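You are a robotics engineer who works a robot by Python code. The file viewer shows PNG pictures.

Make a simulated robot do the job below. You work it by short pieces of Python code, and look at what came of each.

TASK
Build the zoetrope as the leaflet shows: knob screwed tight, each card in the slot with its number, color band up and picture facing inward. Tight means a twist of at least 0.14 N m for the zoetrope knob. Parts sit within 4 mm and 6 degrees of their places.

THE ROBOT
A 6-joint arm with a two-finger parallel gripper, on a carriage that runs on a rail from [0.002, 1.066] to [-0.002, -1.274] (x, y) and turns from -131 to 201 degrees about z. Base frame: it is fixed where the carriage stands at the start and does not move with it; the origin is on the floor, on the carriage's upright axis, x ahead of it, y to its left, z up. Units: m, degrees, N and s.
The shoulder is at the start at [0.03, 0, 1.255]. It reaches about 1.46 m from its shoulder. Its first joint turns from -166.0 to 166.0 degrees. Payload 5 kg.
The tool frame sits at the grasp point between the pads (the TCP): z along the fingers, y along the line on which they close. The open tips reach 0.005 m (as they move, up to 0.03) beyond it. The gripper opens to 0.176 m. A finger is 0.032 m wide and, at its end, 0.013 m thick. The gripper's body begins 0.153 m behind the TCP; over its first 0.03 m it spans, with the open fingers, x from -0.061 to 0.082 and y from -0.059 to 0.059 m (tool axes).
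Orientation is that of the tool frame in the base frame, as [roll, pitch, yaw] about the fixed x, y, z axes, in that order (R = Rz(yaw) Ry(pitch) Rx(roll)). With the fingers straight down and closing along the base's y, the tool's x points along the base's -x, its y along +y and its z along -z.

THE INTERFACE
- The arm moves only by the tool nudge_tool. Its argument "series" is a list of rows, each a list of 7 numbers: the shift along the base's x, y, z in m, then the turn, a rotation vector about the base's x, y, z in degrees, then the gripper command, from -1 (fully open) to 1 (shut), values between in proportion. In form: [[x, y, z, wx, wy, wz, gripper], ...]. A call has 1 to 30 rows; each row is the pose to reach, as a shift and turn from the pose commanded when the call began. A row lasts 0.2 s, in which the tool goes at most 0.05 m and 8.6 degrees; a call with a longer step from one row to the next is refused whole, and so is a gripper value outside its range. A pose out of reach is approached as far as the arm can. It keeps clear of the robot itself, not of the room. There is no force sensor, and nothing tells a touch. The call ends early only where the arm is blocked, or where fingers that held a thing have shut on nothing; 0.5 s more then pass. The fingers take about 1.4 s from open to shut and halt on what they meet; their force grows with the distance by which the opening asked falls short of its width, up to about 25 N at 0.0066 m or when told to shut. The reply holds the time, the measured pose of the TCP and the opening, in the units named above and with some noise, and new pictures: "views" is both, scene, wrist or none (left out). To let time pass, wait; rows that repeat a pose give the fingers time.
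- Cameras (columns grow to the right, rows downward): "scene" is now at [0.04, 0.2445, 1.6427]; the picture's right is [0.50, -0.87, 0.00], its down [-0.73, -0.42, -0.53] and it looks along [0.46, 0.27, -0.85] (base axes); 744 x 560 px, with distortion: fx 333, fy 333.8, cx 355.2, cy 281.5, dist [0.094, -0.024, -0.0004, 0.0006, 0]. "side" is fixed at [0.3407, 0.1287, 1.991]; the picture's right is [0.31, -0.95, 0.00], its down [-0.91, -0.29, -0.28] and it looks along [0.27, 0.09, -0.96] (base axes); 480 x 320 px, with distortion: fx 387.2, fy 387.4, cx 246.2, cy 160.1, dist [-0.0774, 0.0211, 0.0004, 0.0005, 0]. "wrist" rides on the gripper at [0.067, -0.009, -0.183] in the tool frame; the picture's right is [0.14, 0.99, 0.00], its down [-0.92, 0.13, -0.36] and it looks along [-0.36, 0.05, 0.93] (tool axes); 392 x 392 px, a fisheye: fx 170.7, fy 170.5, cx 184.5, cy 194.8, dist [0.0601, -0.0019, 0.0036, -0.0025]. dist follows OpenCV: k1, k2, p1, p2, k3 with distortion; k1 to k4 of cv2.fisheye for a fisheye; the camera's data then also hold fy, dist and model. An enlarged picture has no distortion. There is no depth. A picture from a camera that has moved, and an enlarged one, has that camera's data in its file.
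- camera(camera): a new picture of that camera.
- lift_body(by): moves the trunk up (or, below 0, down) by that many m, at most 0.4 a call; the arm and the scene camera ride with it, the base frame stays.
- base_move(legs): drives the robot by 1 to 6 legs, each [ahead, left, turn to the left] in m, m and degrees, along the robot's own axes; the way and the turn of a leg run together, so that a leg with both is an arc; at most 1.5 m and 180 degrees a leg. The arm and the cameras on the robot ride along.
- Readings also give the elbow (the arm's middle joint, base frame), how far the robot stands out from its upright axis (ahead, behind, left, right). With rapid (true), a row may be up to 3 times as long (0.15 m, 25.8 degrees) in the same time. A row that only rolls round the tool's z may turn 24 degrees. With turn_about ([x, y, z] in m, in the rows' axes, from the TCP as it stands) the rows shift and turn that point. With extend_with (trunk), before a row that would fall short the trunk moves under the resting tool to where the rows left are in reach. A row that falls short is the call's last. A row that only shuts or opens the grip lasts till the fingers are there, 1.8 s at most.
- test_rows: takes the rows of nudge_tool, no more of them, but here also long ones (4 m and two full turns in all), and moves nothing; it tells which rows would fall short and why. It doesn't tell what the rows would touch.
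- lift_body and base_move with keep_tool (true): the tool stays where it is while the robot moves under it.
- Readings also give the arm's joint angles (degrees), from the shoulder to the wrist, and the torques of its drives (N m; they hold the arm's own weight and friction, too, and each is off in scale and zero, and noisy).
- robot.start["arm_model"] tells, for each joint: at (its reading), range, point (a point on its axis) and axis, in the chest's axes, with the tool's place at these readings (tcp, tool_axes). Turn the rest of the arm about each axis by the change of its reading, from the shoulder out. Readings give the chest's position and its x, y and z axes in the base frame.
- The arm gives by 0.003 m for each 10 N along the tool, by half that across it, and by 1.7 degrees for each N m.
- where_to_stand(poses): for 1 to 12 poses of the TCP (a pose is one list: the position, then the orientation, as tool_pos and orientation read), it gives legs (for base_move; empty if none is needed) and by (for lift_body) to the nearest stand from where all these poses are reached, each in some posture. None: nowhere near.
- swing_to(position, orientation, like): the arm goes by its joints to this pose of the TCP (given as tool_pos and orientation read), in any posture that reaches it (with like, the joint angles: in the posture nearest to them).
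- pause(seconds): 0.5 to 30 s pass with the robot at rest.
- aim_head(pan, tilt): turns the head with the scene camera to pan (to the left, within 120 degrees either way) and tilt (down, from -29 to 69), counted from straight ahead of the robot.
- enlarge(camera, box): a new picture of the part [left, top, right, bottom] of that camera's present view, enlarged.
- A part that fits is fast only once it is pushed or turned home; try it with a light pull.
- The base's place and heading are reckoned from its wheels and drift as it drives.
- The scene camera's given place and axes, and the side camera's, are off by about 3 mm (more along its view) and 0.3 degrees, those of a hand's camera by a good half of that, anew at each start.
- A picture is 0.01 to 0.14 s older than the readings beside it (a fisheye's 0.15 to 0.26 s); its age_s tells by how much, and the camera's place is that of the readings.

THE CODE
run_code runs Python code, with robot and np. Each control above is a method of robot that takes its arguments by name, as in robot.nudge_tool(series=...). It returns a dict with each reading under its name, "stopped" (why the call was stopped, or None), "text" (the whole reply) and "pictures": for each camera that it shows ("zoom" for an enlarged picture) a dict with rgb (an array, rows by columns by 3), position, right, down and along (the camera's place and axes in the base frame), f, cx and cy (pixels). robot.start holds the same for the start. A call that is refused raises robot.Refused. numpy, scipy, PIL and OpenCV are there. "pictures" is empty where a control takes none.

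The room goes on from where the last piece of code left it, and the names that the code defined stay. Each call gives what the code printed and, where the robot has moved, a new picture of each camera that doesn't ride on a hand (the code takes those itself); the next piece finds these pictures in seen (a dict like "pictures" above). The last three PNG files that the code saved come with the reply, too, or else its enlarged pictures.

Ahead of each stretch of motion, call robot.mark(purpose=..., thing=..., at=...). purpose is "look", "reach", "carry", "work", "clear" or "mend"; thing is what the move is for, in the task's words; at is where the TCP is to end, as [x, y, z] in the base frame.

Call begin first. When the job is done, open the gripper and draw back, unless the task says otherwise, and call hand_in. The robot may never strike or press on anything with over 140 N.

Request:
begin()

```text
The code runs in /workdir/runs/start0.
clock: 0.0
tool_pos: [0.6542, -0.194, 1.0678]
orientation: [179.9, -0.1, -180.0]
finger_gap: 0.176
joint angles: [17.3, 31.6, 0.0, 118.1, 0.0, 30.2, -17.3]
joint torques: [-1.6, -39.45, 4.2, -11.64, -0.25, 0.14, -0.03]
elbow: [0.3918, -0.1136, 1.788]
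trunk travel left (down, up): [-0.222, 0.128]
robot x, y, heading: [0.0026, -0.0031, -0.3]
stands out: [0.722, 0.247, 1.296, 1.504]
chest position: [0.0002, 0.0, 1.2563]
chest axes: [[1.0, 0.0, 0.0], [0.0, 1.0, 0.0], [0.0, 0.0, 1.0]]
head pan, tilt: [29.9, 57.7]
at 0 s; pictures: scene, side
```

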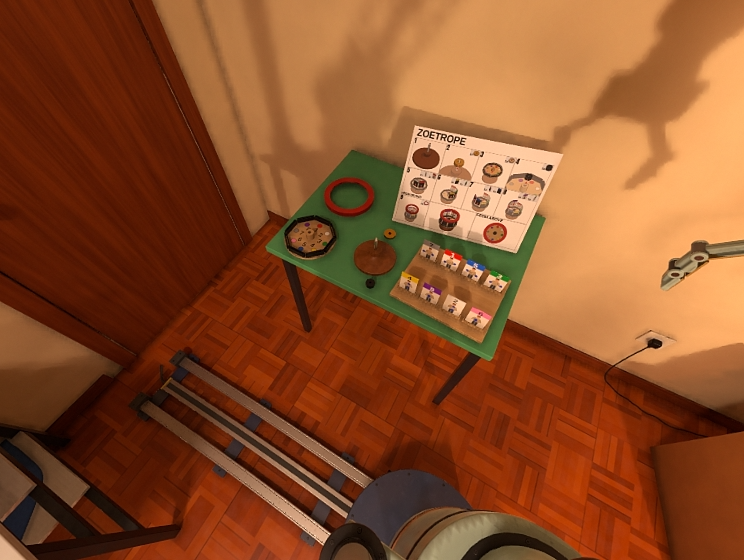

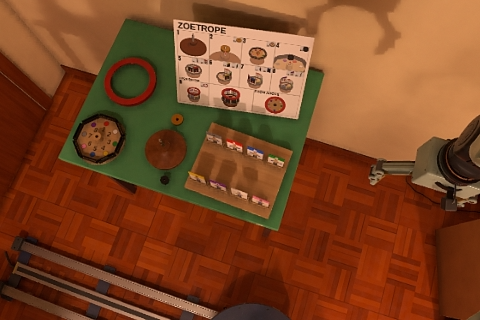

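```python
from PIL import Image
import cv2, json
print(robot.start.keys())
print(robot.start['text'])
print(json.dumps(robot.start['arm_model'],default=str))
def save(p,name,s=1):
    im=Image.fromarray(p['rgb'].astype(np.uint8))
    if s!=1: im=im.resize((int(im.width*s),int(im.height*s)),Image.LANCZOS)
    im.save(name)
r=robot.enlarge(camera='scene',box=[385,115,570,260])
z=r['pictures']['zoom']; print({k:v for k,v in z.items() if k!='rgb'}, z['rgb'].shape)
save(z,'a.png')
```

```text
dict_keys(['stopped', 'text', 'clock', 'tool_pos', 'orientation', 'finger_gap', 'joint angles', 'joint torques', 'elbow', 'trunk travel left (down, up)', 'robot x, y, heading', 'stands out', 'chest position', 'chest axes', 'head pan, tilt', 'pictures', 'arm_model'])
clock: 0.0
tool_pos: [0.6542, -0.194, 1.0678]
orientation: [179.9, -0.1, -180.0]
finger_gap: 0.176
joint angles: [17.3, 31.6, 0.0, 118.1, 0.0, 30.2, -17.3]
joint torques: [-1.6, -39.45, 4.2, -11.64, -0.25, 0.14, -0.03]
elbow: [0.3918, -0.1136, 1.788]
trunk travel left (down, up): [-0.222, 0.128]
robot x, y, heading: [0.0026, -0.0031, -0.3]
stands out: [0.722, 0.247, 1.296, 1.504]
chest position: [0.0002, 0.0, 1.2563]
chest axes: [[1.0, 0.0, 0.0], [0.0, 1.0, 0.0], [0.0, 0.0, 1.0]]
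head pan, tilt: [29.9, 57.7]
{"at": [17.29, 31.64, 0.0, 118.14, 0.0, 30.21, -17.29], "range": [[-164.0, 164.0], [-84.0, 118.0], [0.0, 0.0], [2.0, 147.0], [-164.0, 164.0], [-115.0, 115.0], [-172.0, 172.0]], "point": [[0.03, 0.0, -0.178], [0.03, 0.0, 0.0], [0.1276, -0.0304, 0.1659], [0.392, -0.1127, 0.5294], [0.5015, -0.1467, 0.422], [0.6552, -0.1946, 0.1456], [0.6552, -0.1946, 0.0756]], "axis": [[0.0, 0.0, -1.0], [0.2972, 0.9548, 0.0], [0.0, 0.0, 0.0], [0.2972, 0.9548, 0.0], [0.4805, -0.1496, -0.8641], [0.2972, 0.9548, 0.0], [0.0, 0.0, -1.0]], "slides": [false, false, false, false, false, false, false], "tcp": [0.6552, -0.1946, -0.1874], "tool_axes": [[-1.0, -0.0001, 0.0], [-0.0001, 1.0, 0.0], [0.0, 0.0, -1.0]]}
{'position': array([0.04  , 0.2445, 1.6427]), 'right': array([ 0.4991, -0.8665,  0.    ]), 'down': array([-0.7324, -0.4219, -0.5344]), 'along': array([ 0.4631,  0.2667, -0.8452]), 'f': 1326.0, 'cx': -99.4, 'cy': 646.8, 'age_s': 0.1} (564, 744, 3)
at 0 s; pictures: a.png
```

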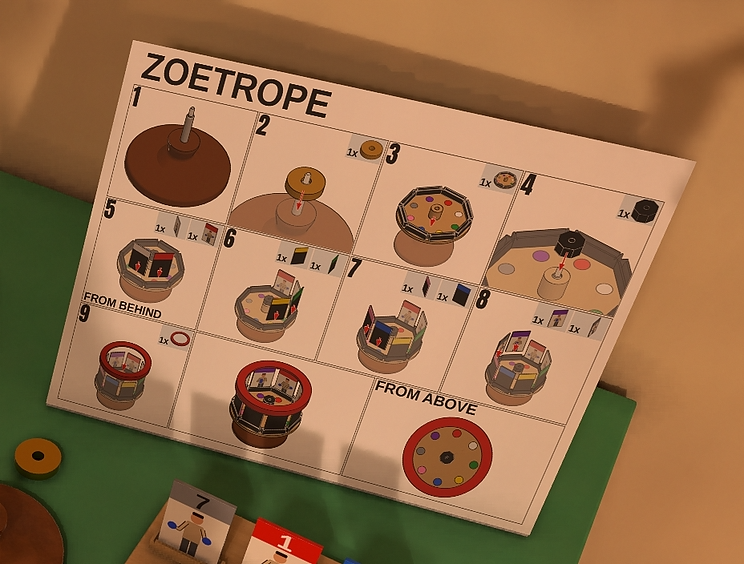

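```python
def zoom(cam,box,name=None,s=1):
    r=robot.enlarge(camera=cam,box=box); z=r['pictures']['zoom']
    if name: save(z,name,s)
    return z
zoom('scene',[400,130,490,200],'a.png',1.5)
zoom('scene',[470,145,565,215],'b.png',1.5)
zoom('scene',[390,165,480,240],'c.png',1.5)
```

```text
at 0 s; pictures: a.png, b.png, c.png
```

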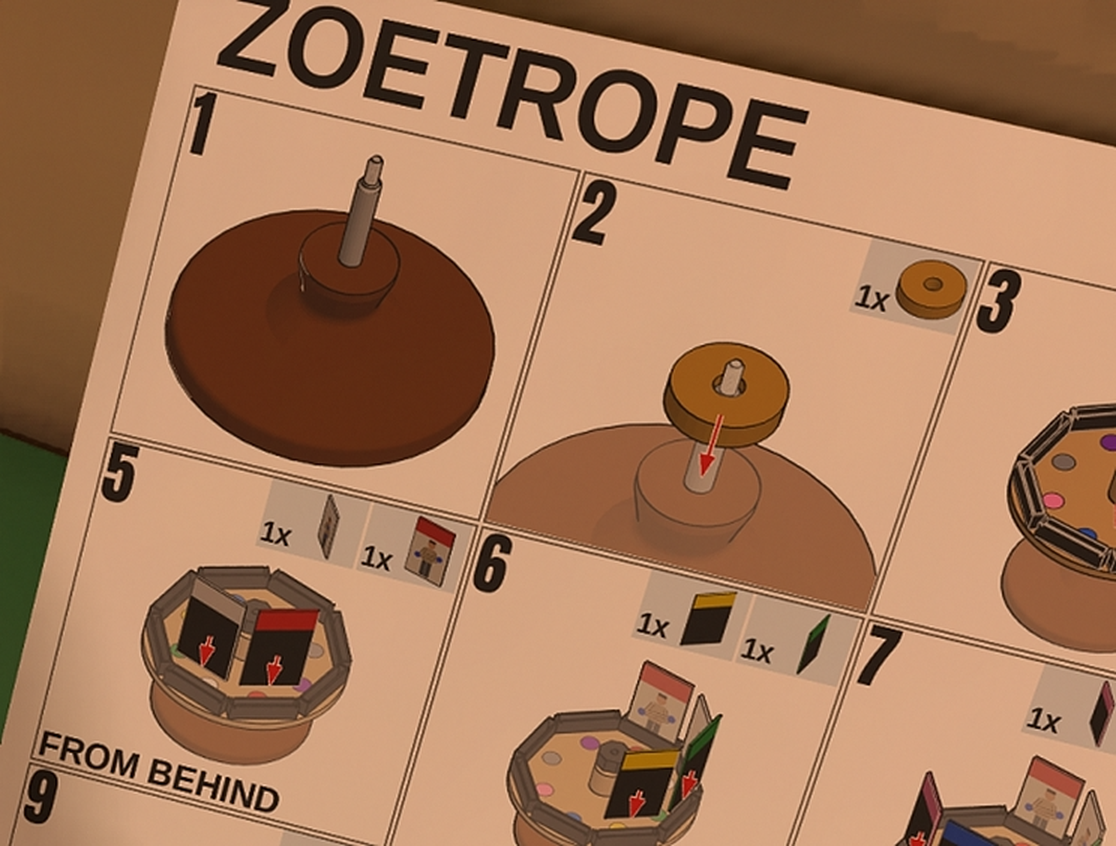

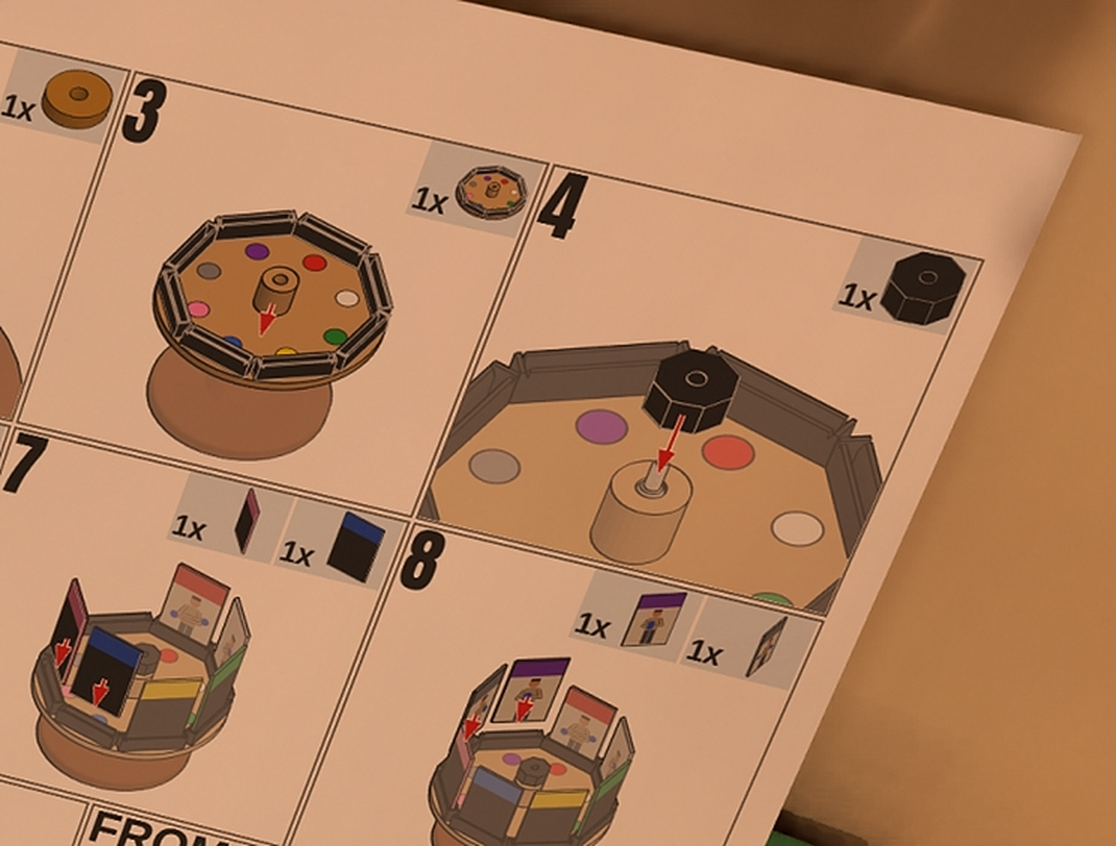

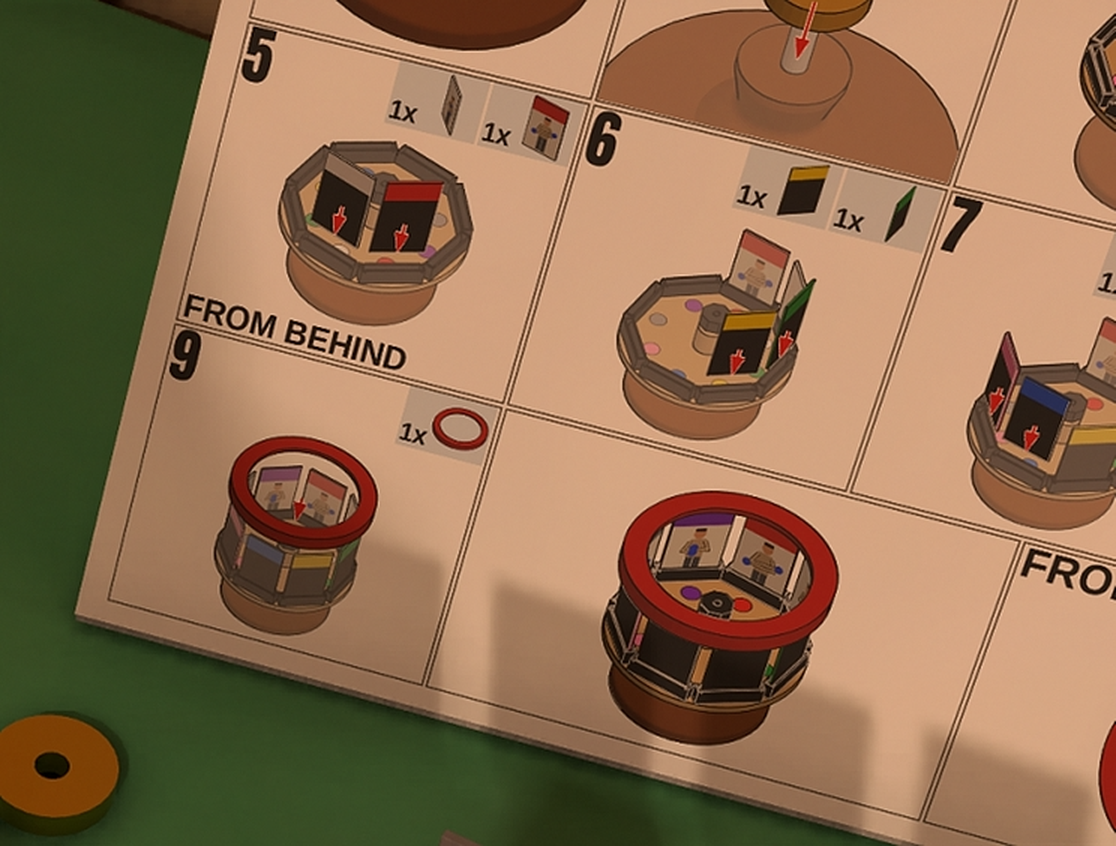

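```python
zs1=zoom('scene',[275,170,400,270],'a.png',1.5)
zs2=zoom('scene',[335,210,440,300],'b.png',1.5)
zs3=zoom('scene',[385,235,520,345],'c.png',1.5)
```

```text
at 0 s; pictures: a.png, b.png, c.png
```

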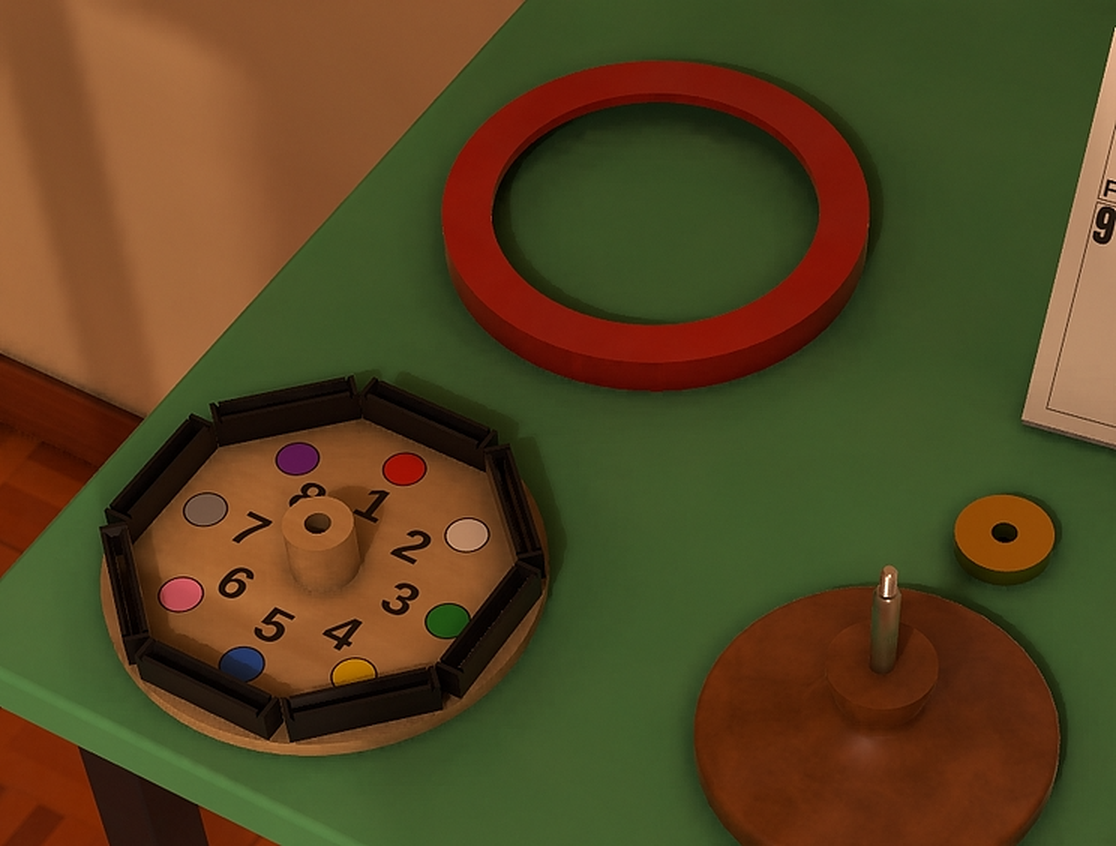

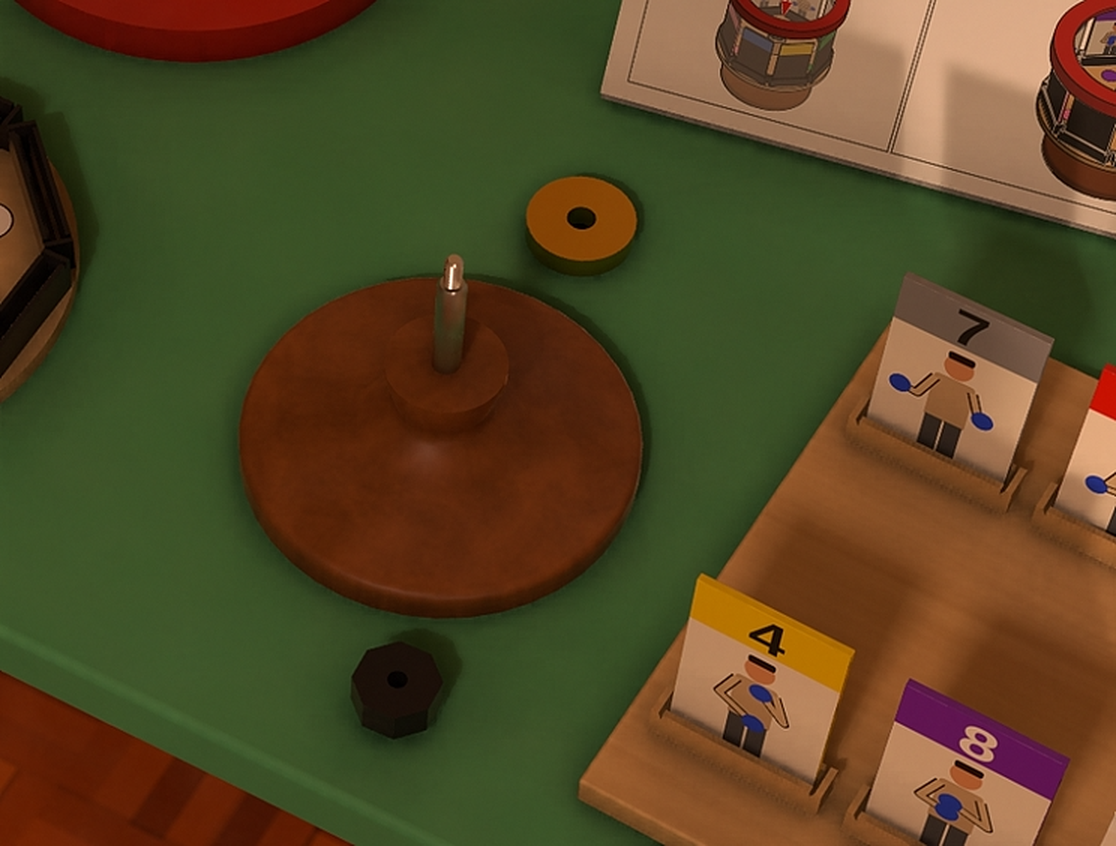

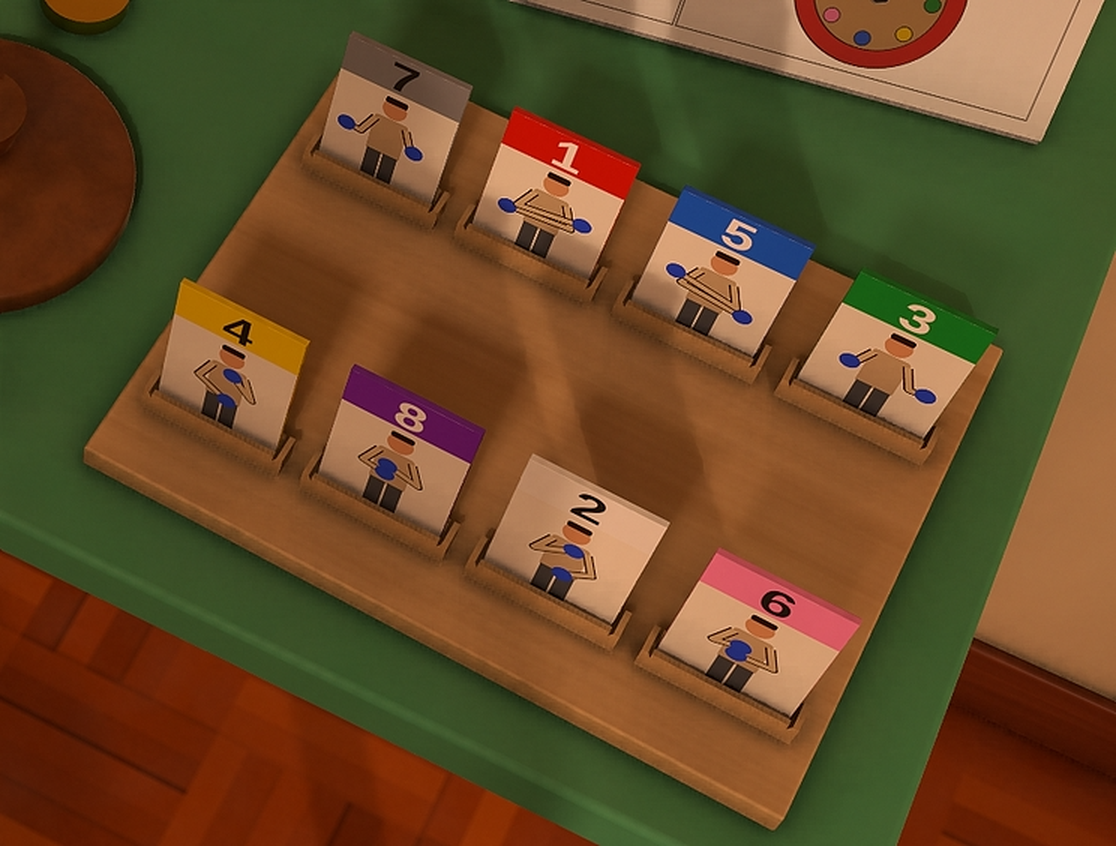

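```python
zd1=zoom('side',[60,50,210,175],'a.png',2)
zd2=zoom('side',[125,105,225,190],'b.png',2)
zd3=zoom('side',[175,115,300,225],'c.png',2)
for z in (zd1,zd2,zd3,zs1,zs2,zs3): print(z['rgb'].shape,z['f'],z['cx'],z['cy'])
```

```text
(320, 480, 3) 968.9 524.0 282.1
(320, 480, 3) 1444.2 507.7 207.5
(320, 480, 3) 1121.8 265.4 131.0
(564, 744, 3) 1905.1 472.2 629.4
(564, 744, 3) 2100.9 169.9 447.8
(564, 744, 3) 1717.9 -120.8 238.7
at 0 s; pictures: a.png, b.png, c.png
```

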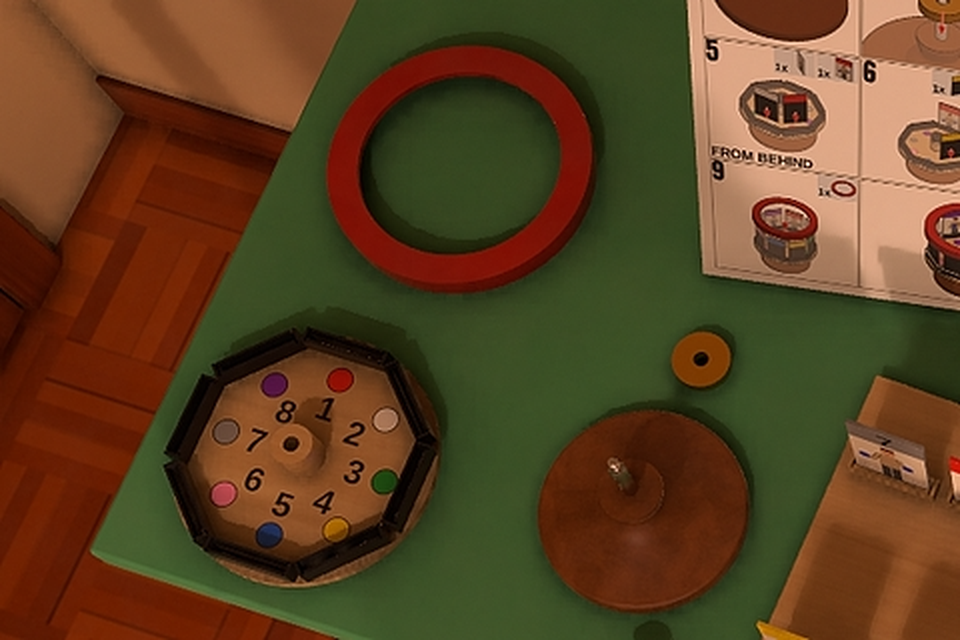

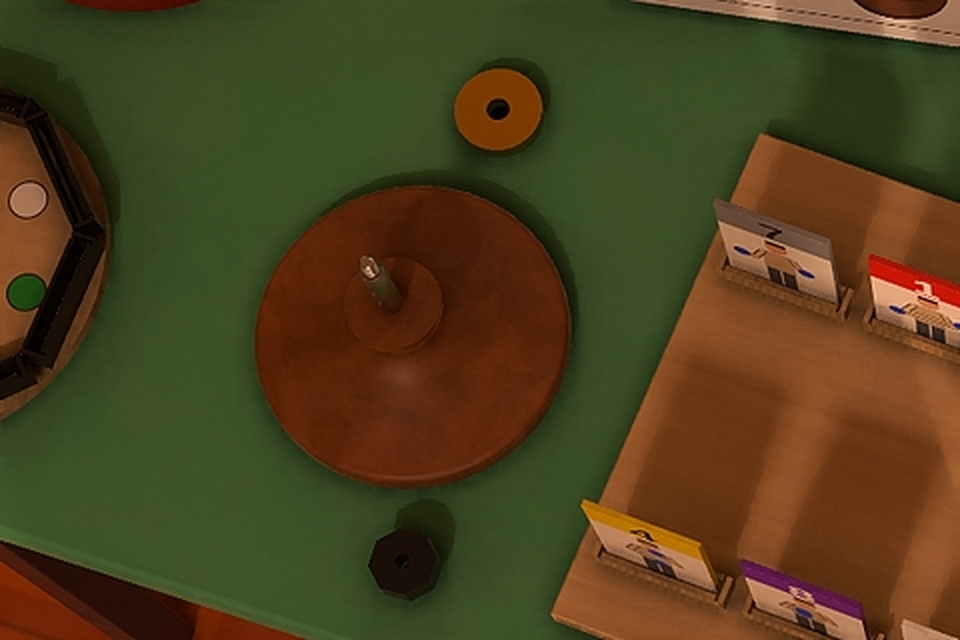

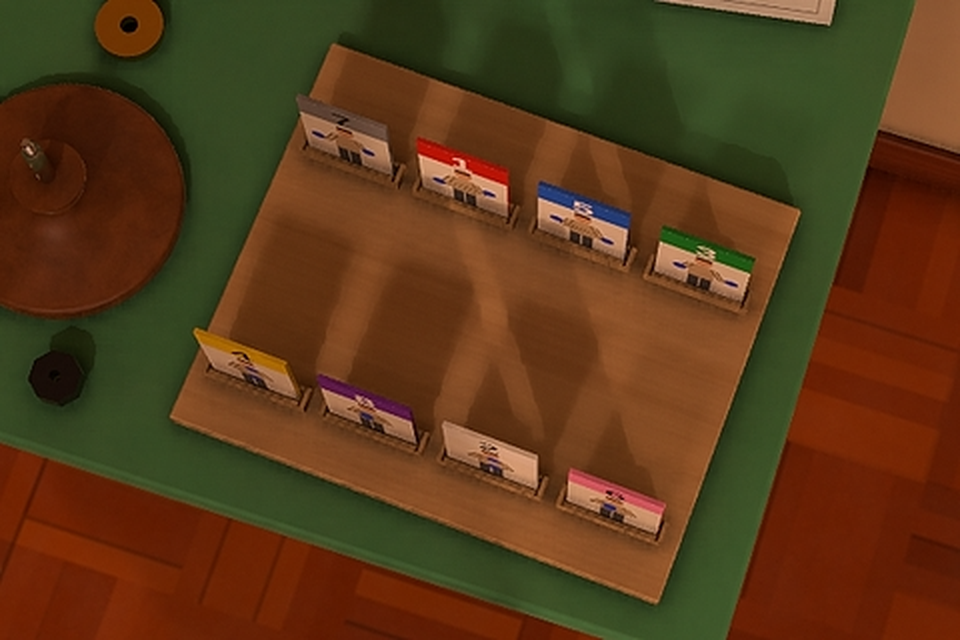

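```python
np.set_printoptions(precision=4,suppress=True,linewidth=150)
from scipy.spatial.transform import Rotation as Rot
from scipy.optimize import least_squares
def ray(z,u,v,s=1):
    u=(u+0.5)/s-0.5; v=(v+0.5)/s-0.5
    d=np.array(z['along'])+np.array(z['right'])*(u-z['cx'])/z['f']+np.array(z['down'])*(v-z['cy'])/z['f']
    return np.array(z['position']),d/np.linalg.norm(d)
def proj(z,P,s=1):
    P=np.asarray(P,float)-z['position']
    w=P@np.array(z['along'])
    uv=np.stack([z['cx']+z['f']*(P@np.array(z['right']))/w,z['cy']+z['f']*(P@np.array(z['down']))/w],-1)
    return (uv+0.5)*s-0.5
def tri(*rays):
    A=np.zeros((3,3));b=np.zeros(3)
    for o,d in rays:
        M=np.eye(3)-np.outer(d,d);A+=M;b+=M@o
    p=np.linalg.solve(A,b)
    return p,[round(1000*np.linalg.norm(np.cross(p-o,d)),2) for o,d in rays]
def onz(r,zz):
    o,d=r; return o+d*(zz-o[2])/d[2]
pts={'washer':((zs2,581,217),(zd2,498,109)),'knob':((zs2,397,680),(zd2,402,561)),'tip':((zs2,455,259),(zd2,366,262)),
'hub':((zs1,317,522),(zd1,291,444)),'d1':((zs1,404,468),(zd1,340,380)),'d2':((zs1,466,535),(zd1,386,420)),'d6':((zs1,181,594),(zd1,223,494)),'d7':((zs1,205,509),(zd1,227,432)),'d8':((zs1,297,458),(zd1,274,384)),
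'c4l':((zs3,182,282),(zd3,193,333)),'c4r':((zs3,308,341),(zd3,287,367)),'c6l':((zs3,718,555),(zd3,569,474)),'c6r':((zs3,857,625),(zd3,664,506)),
'c7l':((zs3,351,36),(zd3,296,99)),'c3r':((zs3,996,333),(zd3,755,262)),
'rack1':((zs3,85,446),(zd3,171,416)),'rack2':((zs3,783,819),(zd3,659,601)),'rack3':((zs3,1002,349),(zd3,800,210)),
'leaf':((zs3,1042,139),(zd3,833,22))}
for k,(a,b) in pts.items(): print(k,*tri(ray(*a,1.5),ray(*b,2)))
```

```text
washer [0.7568 0.5166 0.7545] [np.float64(3.01), np.float64(3.01)]
knob [0.5417 0.4774 0.7638] [np.float64(2.3), np.float64(2.3)]
tip [0.6428 0.5144 0.8509] [np.float64(2.71), np.float64(2.71)]
hub [0.6081 0.7476 0.7768] [np.float64(2.59), np.float64(2.59)]
d1 [0.6671 0.748  0.7509] [np.float64(2.61), np.float64(2.61)]
d2 [0.6499 0.7067 0.7502] [np.float64(2.76), np.float64(2.76)]
d6 [0.5668 0.7891 0.751 ] [np.float64(2.17), np.float64(2.17)]
d7 [0.6085 0.8064 0.7502] [np.float64(2.79), np.float64(2.79)]
d8 [0.6509 0.7906 0.7491] [np.float64(2.39), np.float64(2.39)]
c4l [0.5722 0.3929 0.8467] [np.float64(2.38), np.float64(2.38)]
c4r [0.5698 0.3402 0.8491] [np.float64(3.45), np.float64(3.45)]
c6l [0.5613 0.1814 0.847 ] [np.float64(2.36), np.float64(2.36)]
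c6r [0.5612 0.1301 0.8435] [np.float64(2.76), np.float64(2.76)]
c7l [0.7134 0.3859 0.8449] [np.float64(2.64), np.float64(2.64)]
c3r [0.7015 0.1227 0.8457] [np.float64(3.4), np.float64(3.4)]
rack1 [0.5411 0.4086 0.7582] [np.float64(2.77), np.float64(2.77)]
rack2 [0.5261 0.1172 0.7597] [np.float64(2.7), np.float64(2.7)]
rack3 [0.7663 0.1059 0.7601] [np.float64(3.17), np.float64(3.17)]
leaf [0.8886 0.1198 0.7511] [np.float64(3.77), np.float64(3.77)]
at 0 s; pictures: none, as the robot has not moved
```

```python
r=robot.camera(camera='wrist'); w0=r['pictures']['wrist']; print({k:v for k,v in w0.items() if k!='rgb'}); print(r['text'])
save(w0,'a.png',2.5)
zg1=zoom('scene',[650,225,744,305],'b.png',1.5)
zg2=zoom('side',[355,130,475,210],'c.png',2)
```

```text
{'position': array([ 0.5877, -0.2053,  1.2513]), 'right': array([-0.138 ,  0.9904, -0.0005]), 'down': array([0.923 , 0.1288, 0.3628]), 'along': array([ 0.3594,  0.0496, -0.9318]), 'f': 170.7, 'cx': 184.5, 'cy': 194.8, 'fy': 170.5, 'dist': array([ 0.0601, -0.0019,  0.0036, -0.0025]), 'model': 'fisheye', 'age_s': 0.175}
taken
at 0 s; pictures: a.png, b.png, c.png
```

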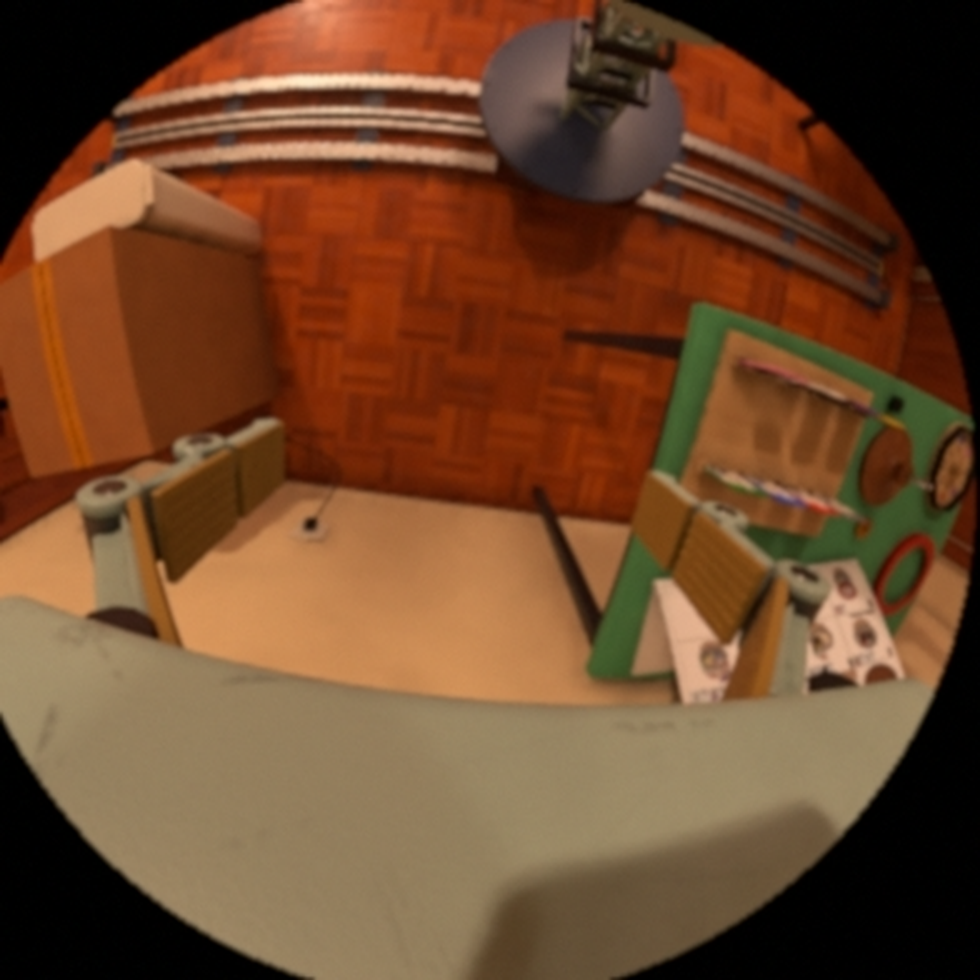

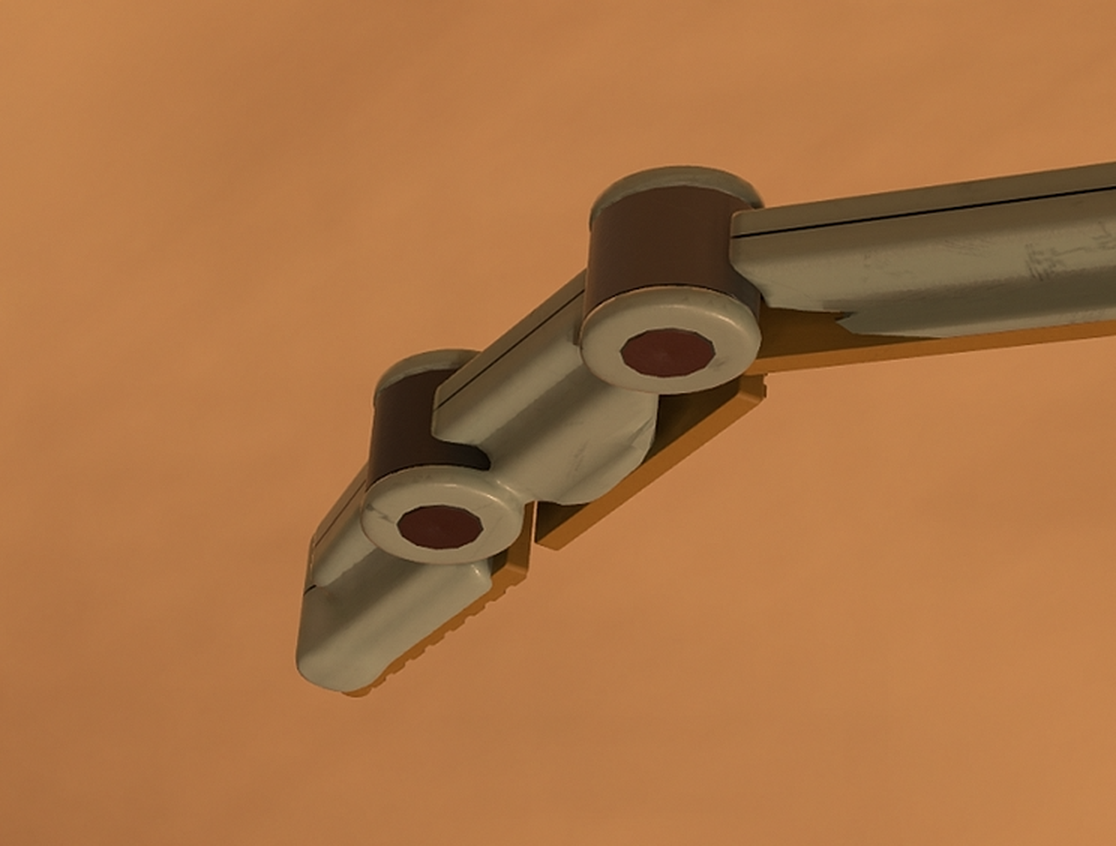

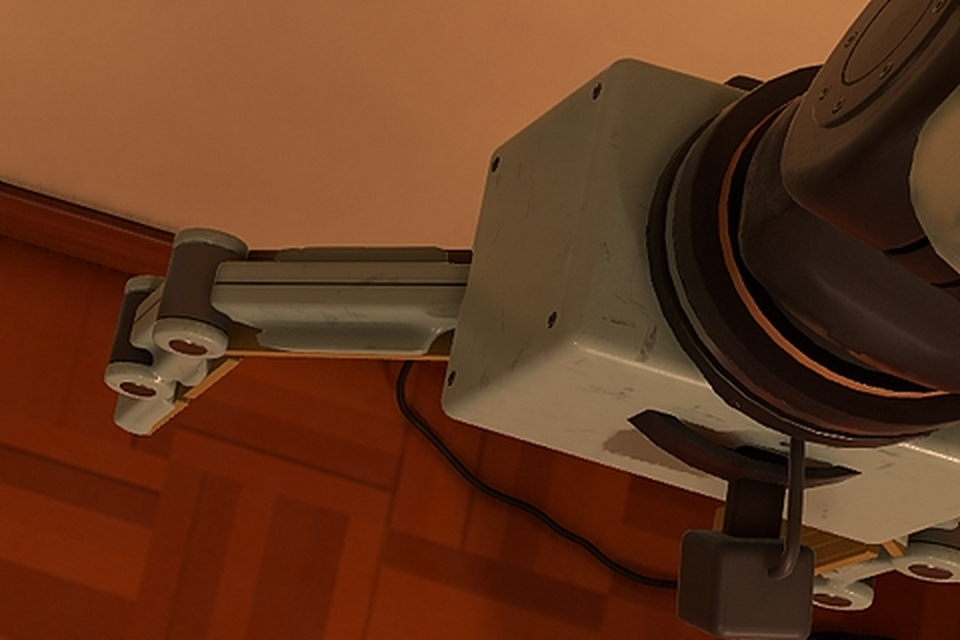

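```python
zw1=zoom('wrist',[20,150,140,270],'a.png',2.5)
zw2=zoom('wrist',[235,170,345,280],'b.png',2.5)
for z in (zw1,zw2): print({k:v for k,v in z.items() if k!='rgb'},z['rgb'].shape)
zl=zoom('scene',[430,195,530,260],'c.png',1.5)
```

```text
{'position': array([ 0.5877, -0.2053,  1.2513]), 'right': array([-0.138 ,  0.9904, -0.0005]), 'down': array([0.923 , 0.1288, 0.3628]), 'along': array([ 0.3594,  0.0496, -0.9318]), 'f': 340.5, 'cx': 482.4, 'cy': 147.8, 'age_s': 0.175} (392, 392, 3)
{'position': array([ 0.5877, -0.2053,  1.2513]), 'right': array([-0.138 ,  0.9904, -0.0005]), 'down': array([0.923 , 0.1288, 0.3628]), 'along': array([ 0.3594,  0.0496, -0.9318]), 'f': 361.5, 'cx': -110.4, 'cy': 97.7, 'age_s': 0.175} (392, 392, 3)
at 0 s; pictures: a.png, b.png, c.png
```

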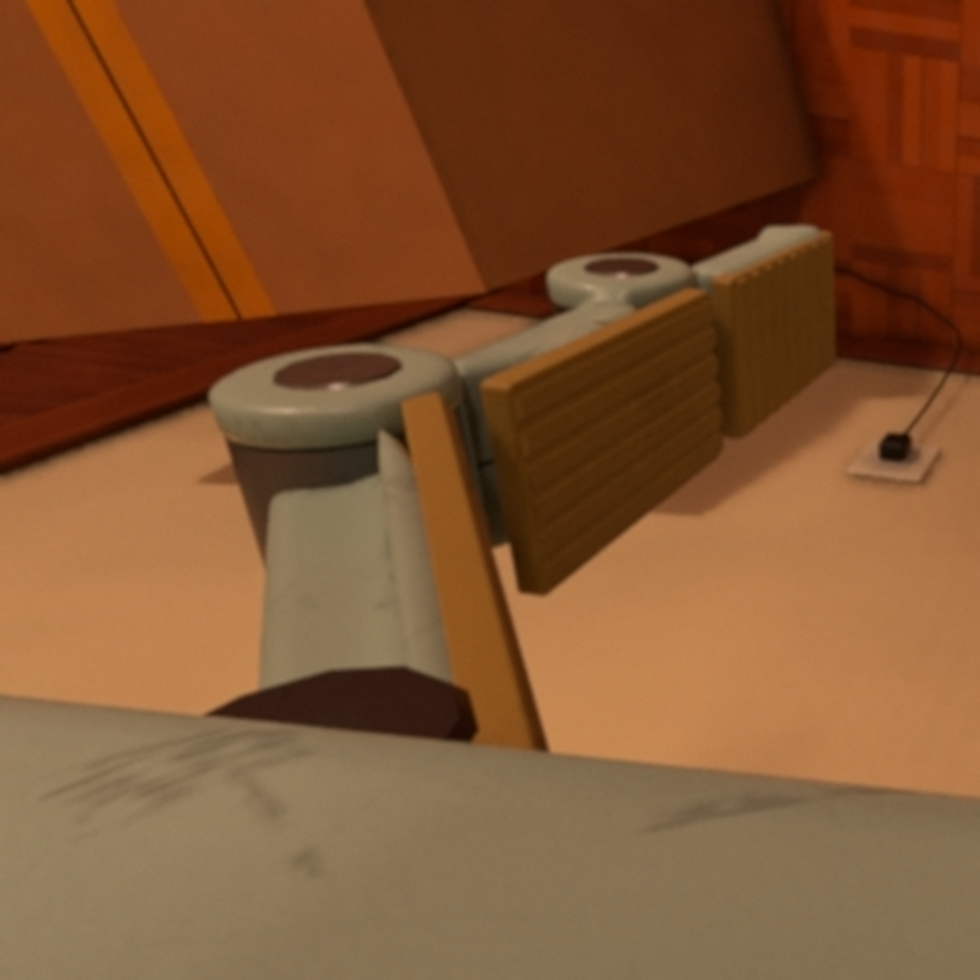

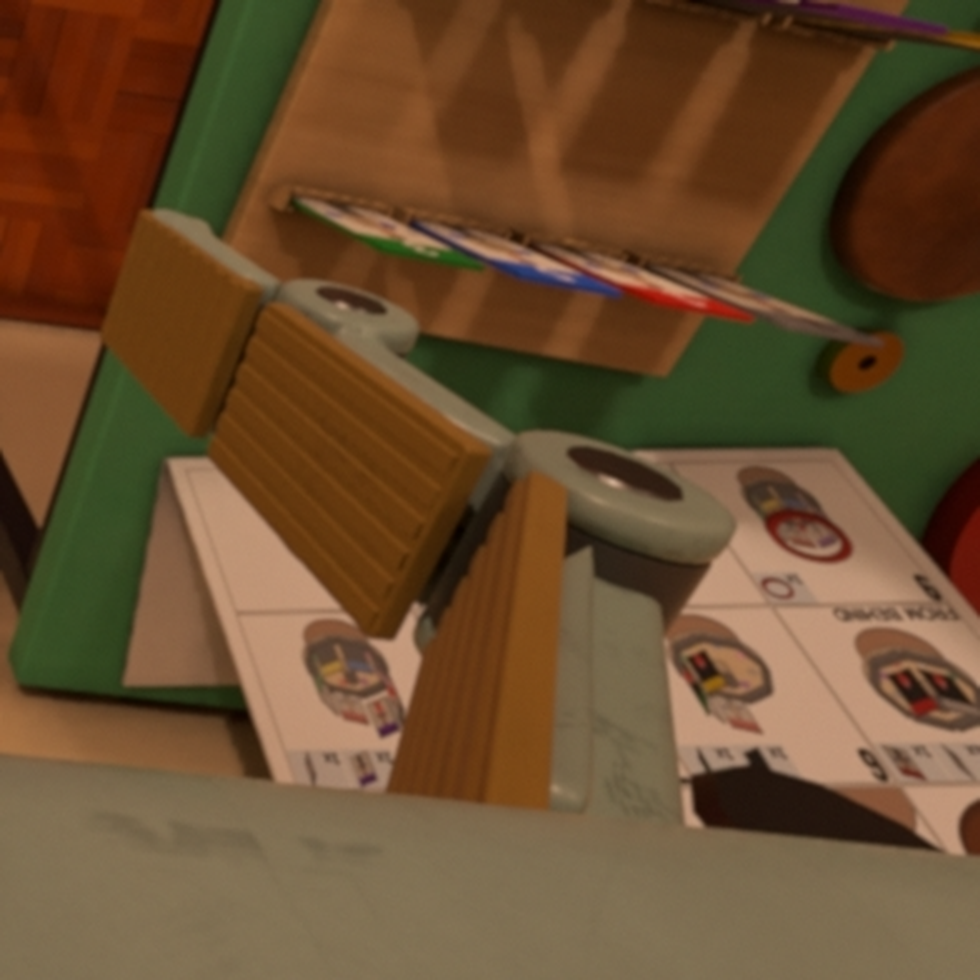

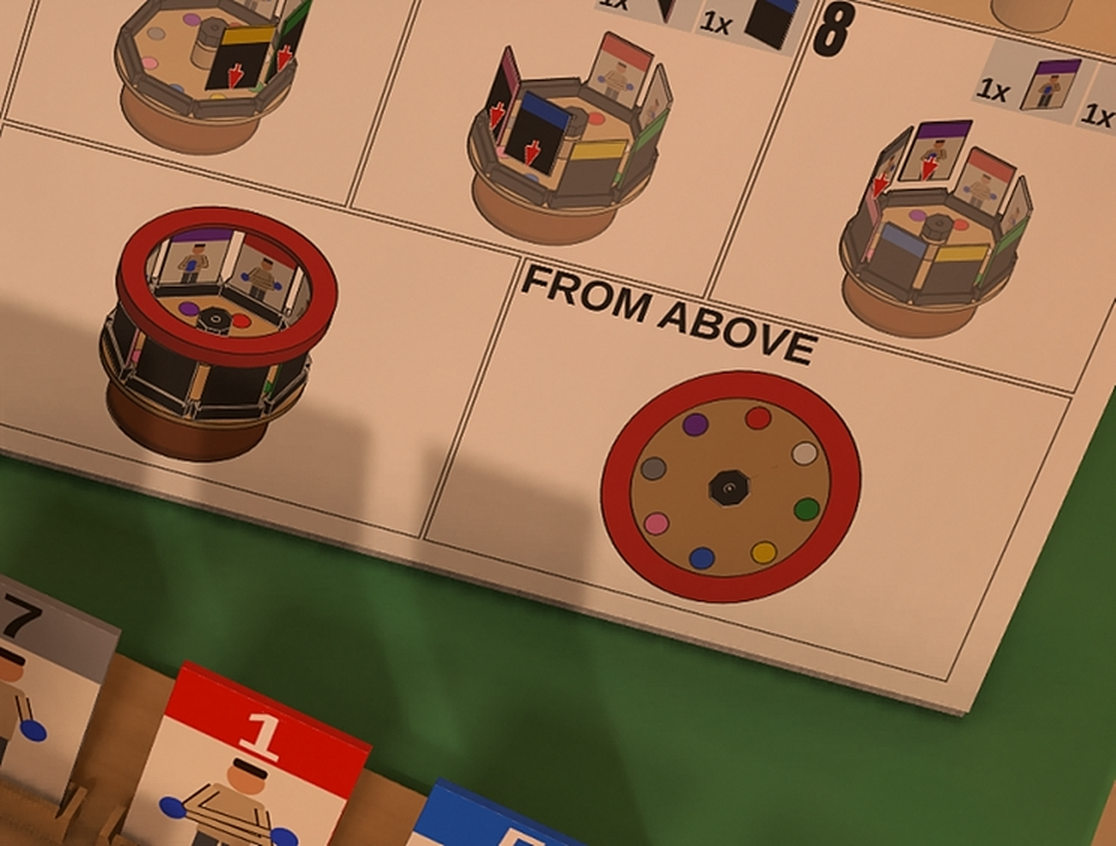

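```python
def projraw(p,P):
    P=np.asarray(P,float)-p['position']
    x,y,w=P@p['right'],P@p['down'],P@p['along']
    k=p.get('dist')
    if p.get('model')=='fisheye':
        r=np.hypot(x,y);th=np.arctan2(r,w);td=th*(1+k[0]*th**2+k[1]*th**4+k[2]*th**6+k[3]*th**8)
        xd,yd=x/r*td,y/r*td
    else:
        x=x/w;y=y/w;r2=x*x+y*y;c=1+k[0]*r2+k[1]*r2**2+k[4]*r2**3
        xd=x*c+2*k[2]*x*y+k[3]*(r2+2*x*x);yd=y*c+k[2]*(r2+2*y*y)+2*k[3]*x*y
    return np.array([p['cx']+p['f']*xd,p['cy']+p.get('fy',p['f'])*yd])
SZ={'scene':(744,560),'side':(480,320),'wrist':(392,392)}
def look(cam,P,k=6,name=None,s=None,gain=1):
    r=robot.camera(camera=cam);p=r['pictures'][cam]
    u,v=projraw(p,P);W,H=SZ[cam];w,h=W/k,H/k
    l=float(np.clip(u-w/2,0,W-w));t=float(np.clip(v-h/2,0,H-h))
    z=zoom(cam,[round(l),round(t),round(l+w),round(t+h)]);z['cam']=cam
    if s is None: s={'scene':1.5,'side':2,'wrist':2.5}[cam]
    if name: show(z,name,s,gain=gain)
    return z
def show(z,name,s=2,crop=None,gain=1,curves=(),pts=()):
    a=z['rgb'].astype(np.float32)
    if gain!=1: a=255*(a/255)**(1/gain)
    a=cv2.resize(a,None,fx=s,fy=s,interpolation=cv2.INTER_CUBIC).clip(0,255).astype(np.uint8).copy()
    cols=[(0,255,255),(255,255,0),(0,255,0),(255,0,255),(255,255,255)]
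    for i,c in enumerate(curves):
        uv=proj(z,c,s); cv2.polylines(a,[np.round(uv*16).astype(np.int32)],False,cols[i%5],1,cv2.LINE_AA,4)
    for i,c in enumerate(pts):
        uv=proj(z,c,s); cv2.drawMarker(a,(int(round(uv[0])),int(round(uv[1]))),cols[i%5],cv2.MARKER_CROSS,11,1)
    if crop: a=a[int(crop[1]*s):int(crop[3]*s),int(crop[0]*s):int(crop[2]*s)]
    if name: Image.fromarray(a).save(name)
    return a
r=robot.camera(camera='scene'); print(r.keys(), {k:v for k,v in r['pictures']['scene'].items() if k!='rgb'})
S0={}
for n,P in dict(stand=[0.64,0.505,0.78],drum=[0.608,0.748,0.755],ring=[0.82,0.73,0.75],rackL=[0.64,0.33,0.8],rackR=[0.63,0.19,0.8]).items():
    for c in ('scene','side','wrist'):
        S0[n,c]=look(c,P,6 if c!='side' else 4.5)
show(S0['stand','scene'],'a.png',3,crop=[220,80,560,530],gain=1.6)
show(S0['drum','scene'],'b.png',3,crop=[190,120,560,440],gain=2)
show(S0['stand','wrist'],'c.png',2.5,gain=1.5)
```

```text
dict_keys(['stopped', 'text', 'taken', 'pictures']) {'position': array([0.04  , 0.2445, 1.6427]), 'right': array([ 0.4991, -0.8665,  0.    ]), 'down': array([-0.7324, -0.4219, -0.5344]), 'along': array([ 0.4631,  0.2667, -0.8452]), 'f': 333.0, 'cx': 355.2, 'cy': 281.5, 'fy': 333.8, 'dist': array([ 0.094 , -0.024 , -0.0004,  0.0006,  0.    ]), 'model': 'radial', 'age_s': 0.1}
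at 0 s; pictures: a.png, b.png, c.png
```

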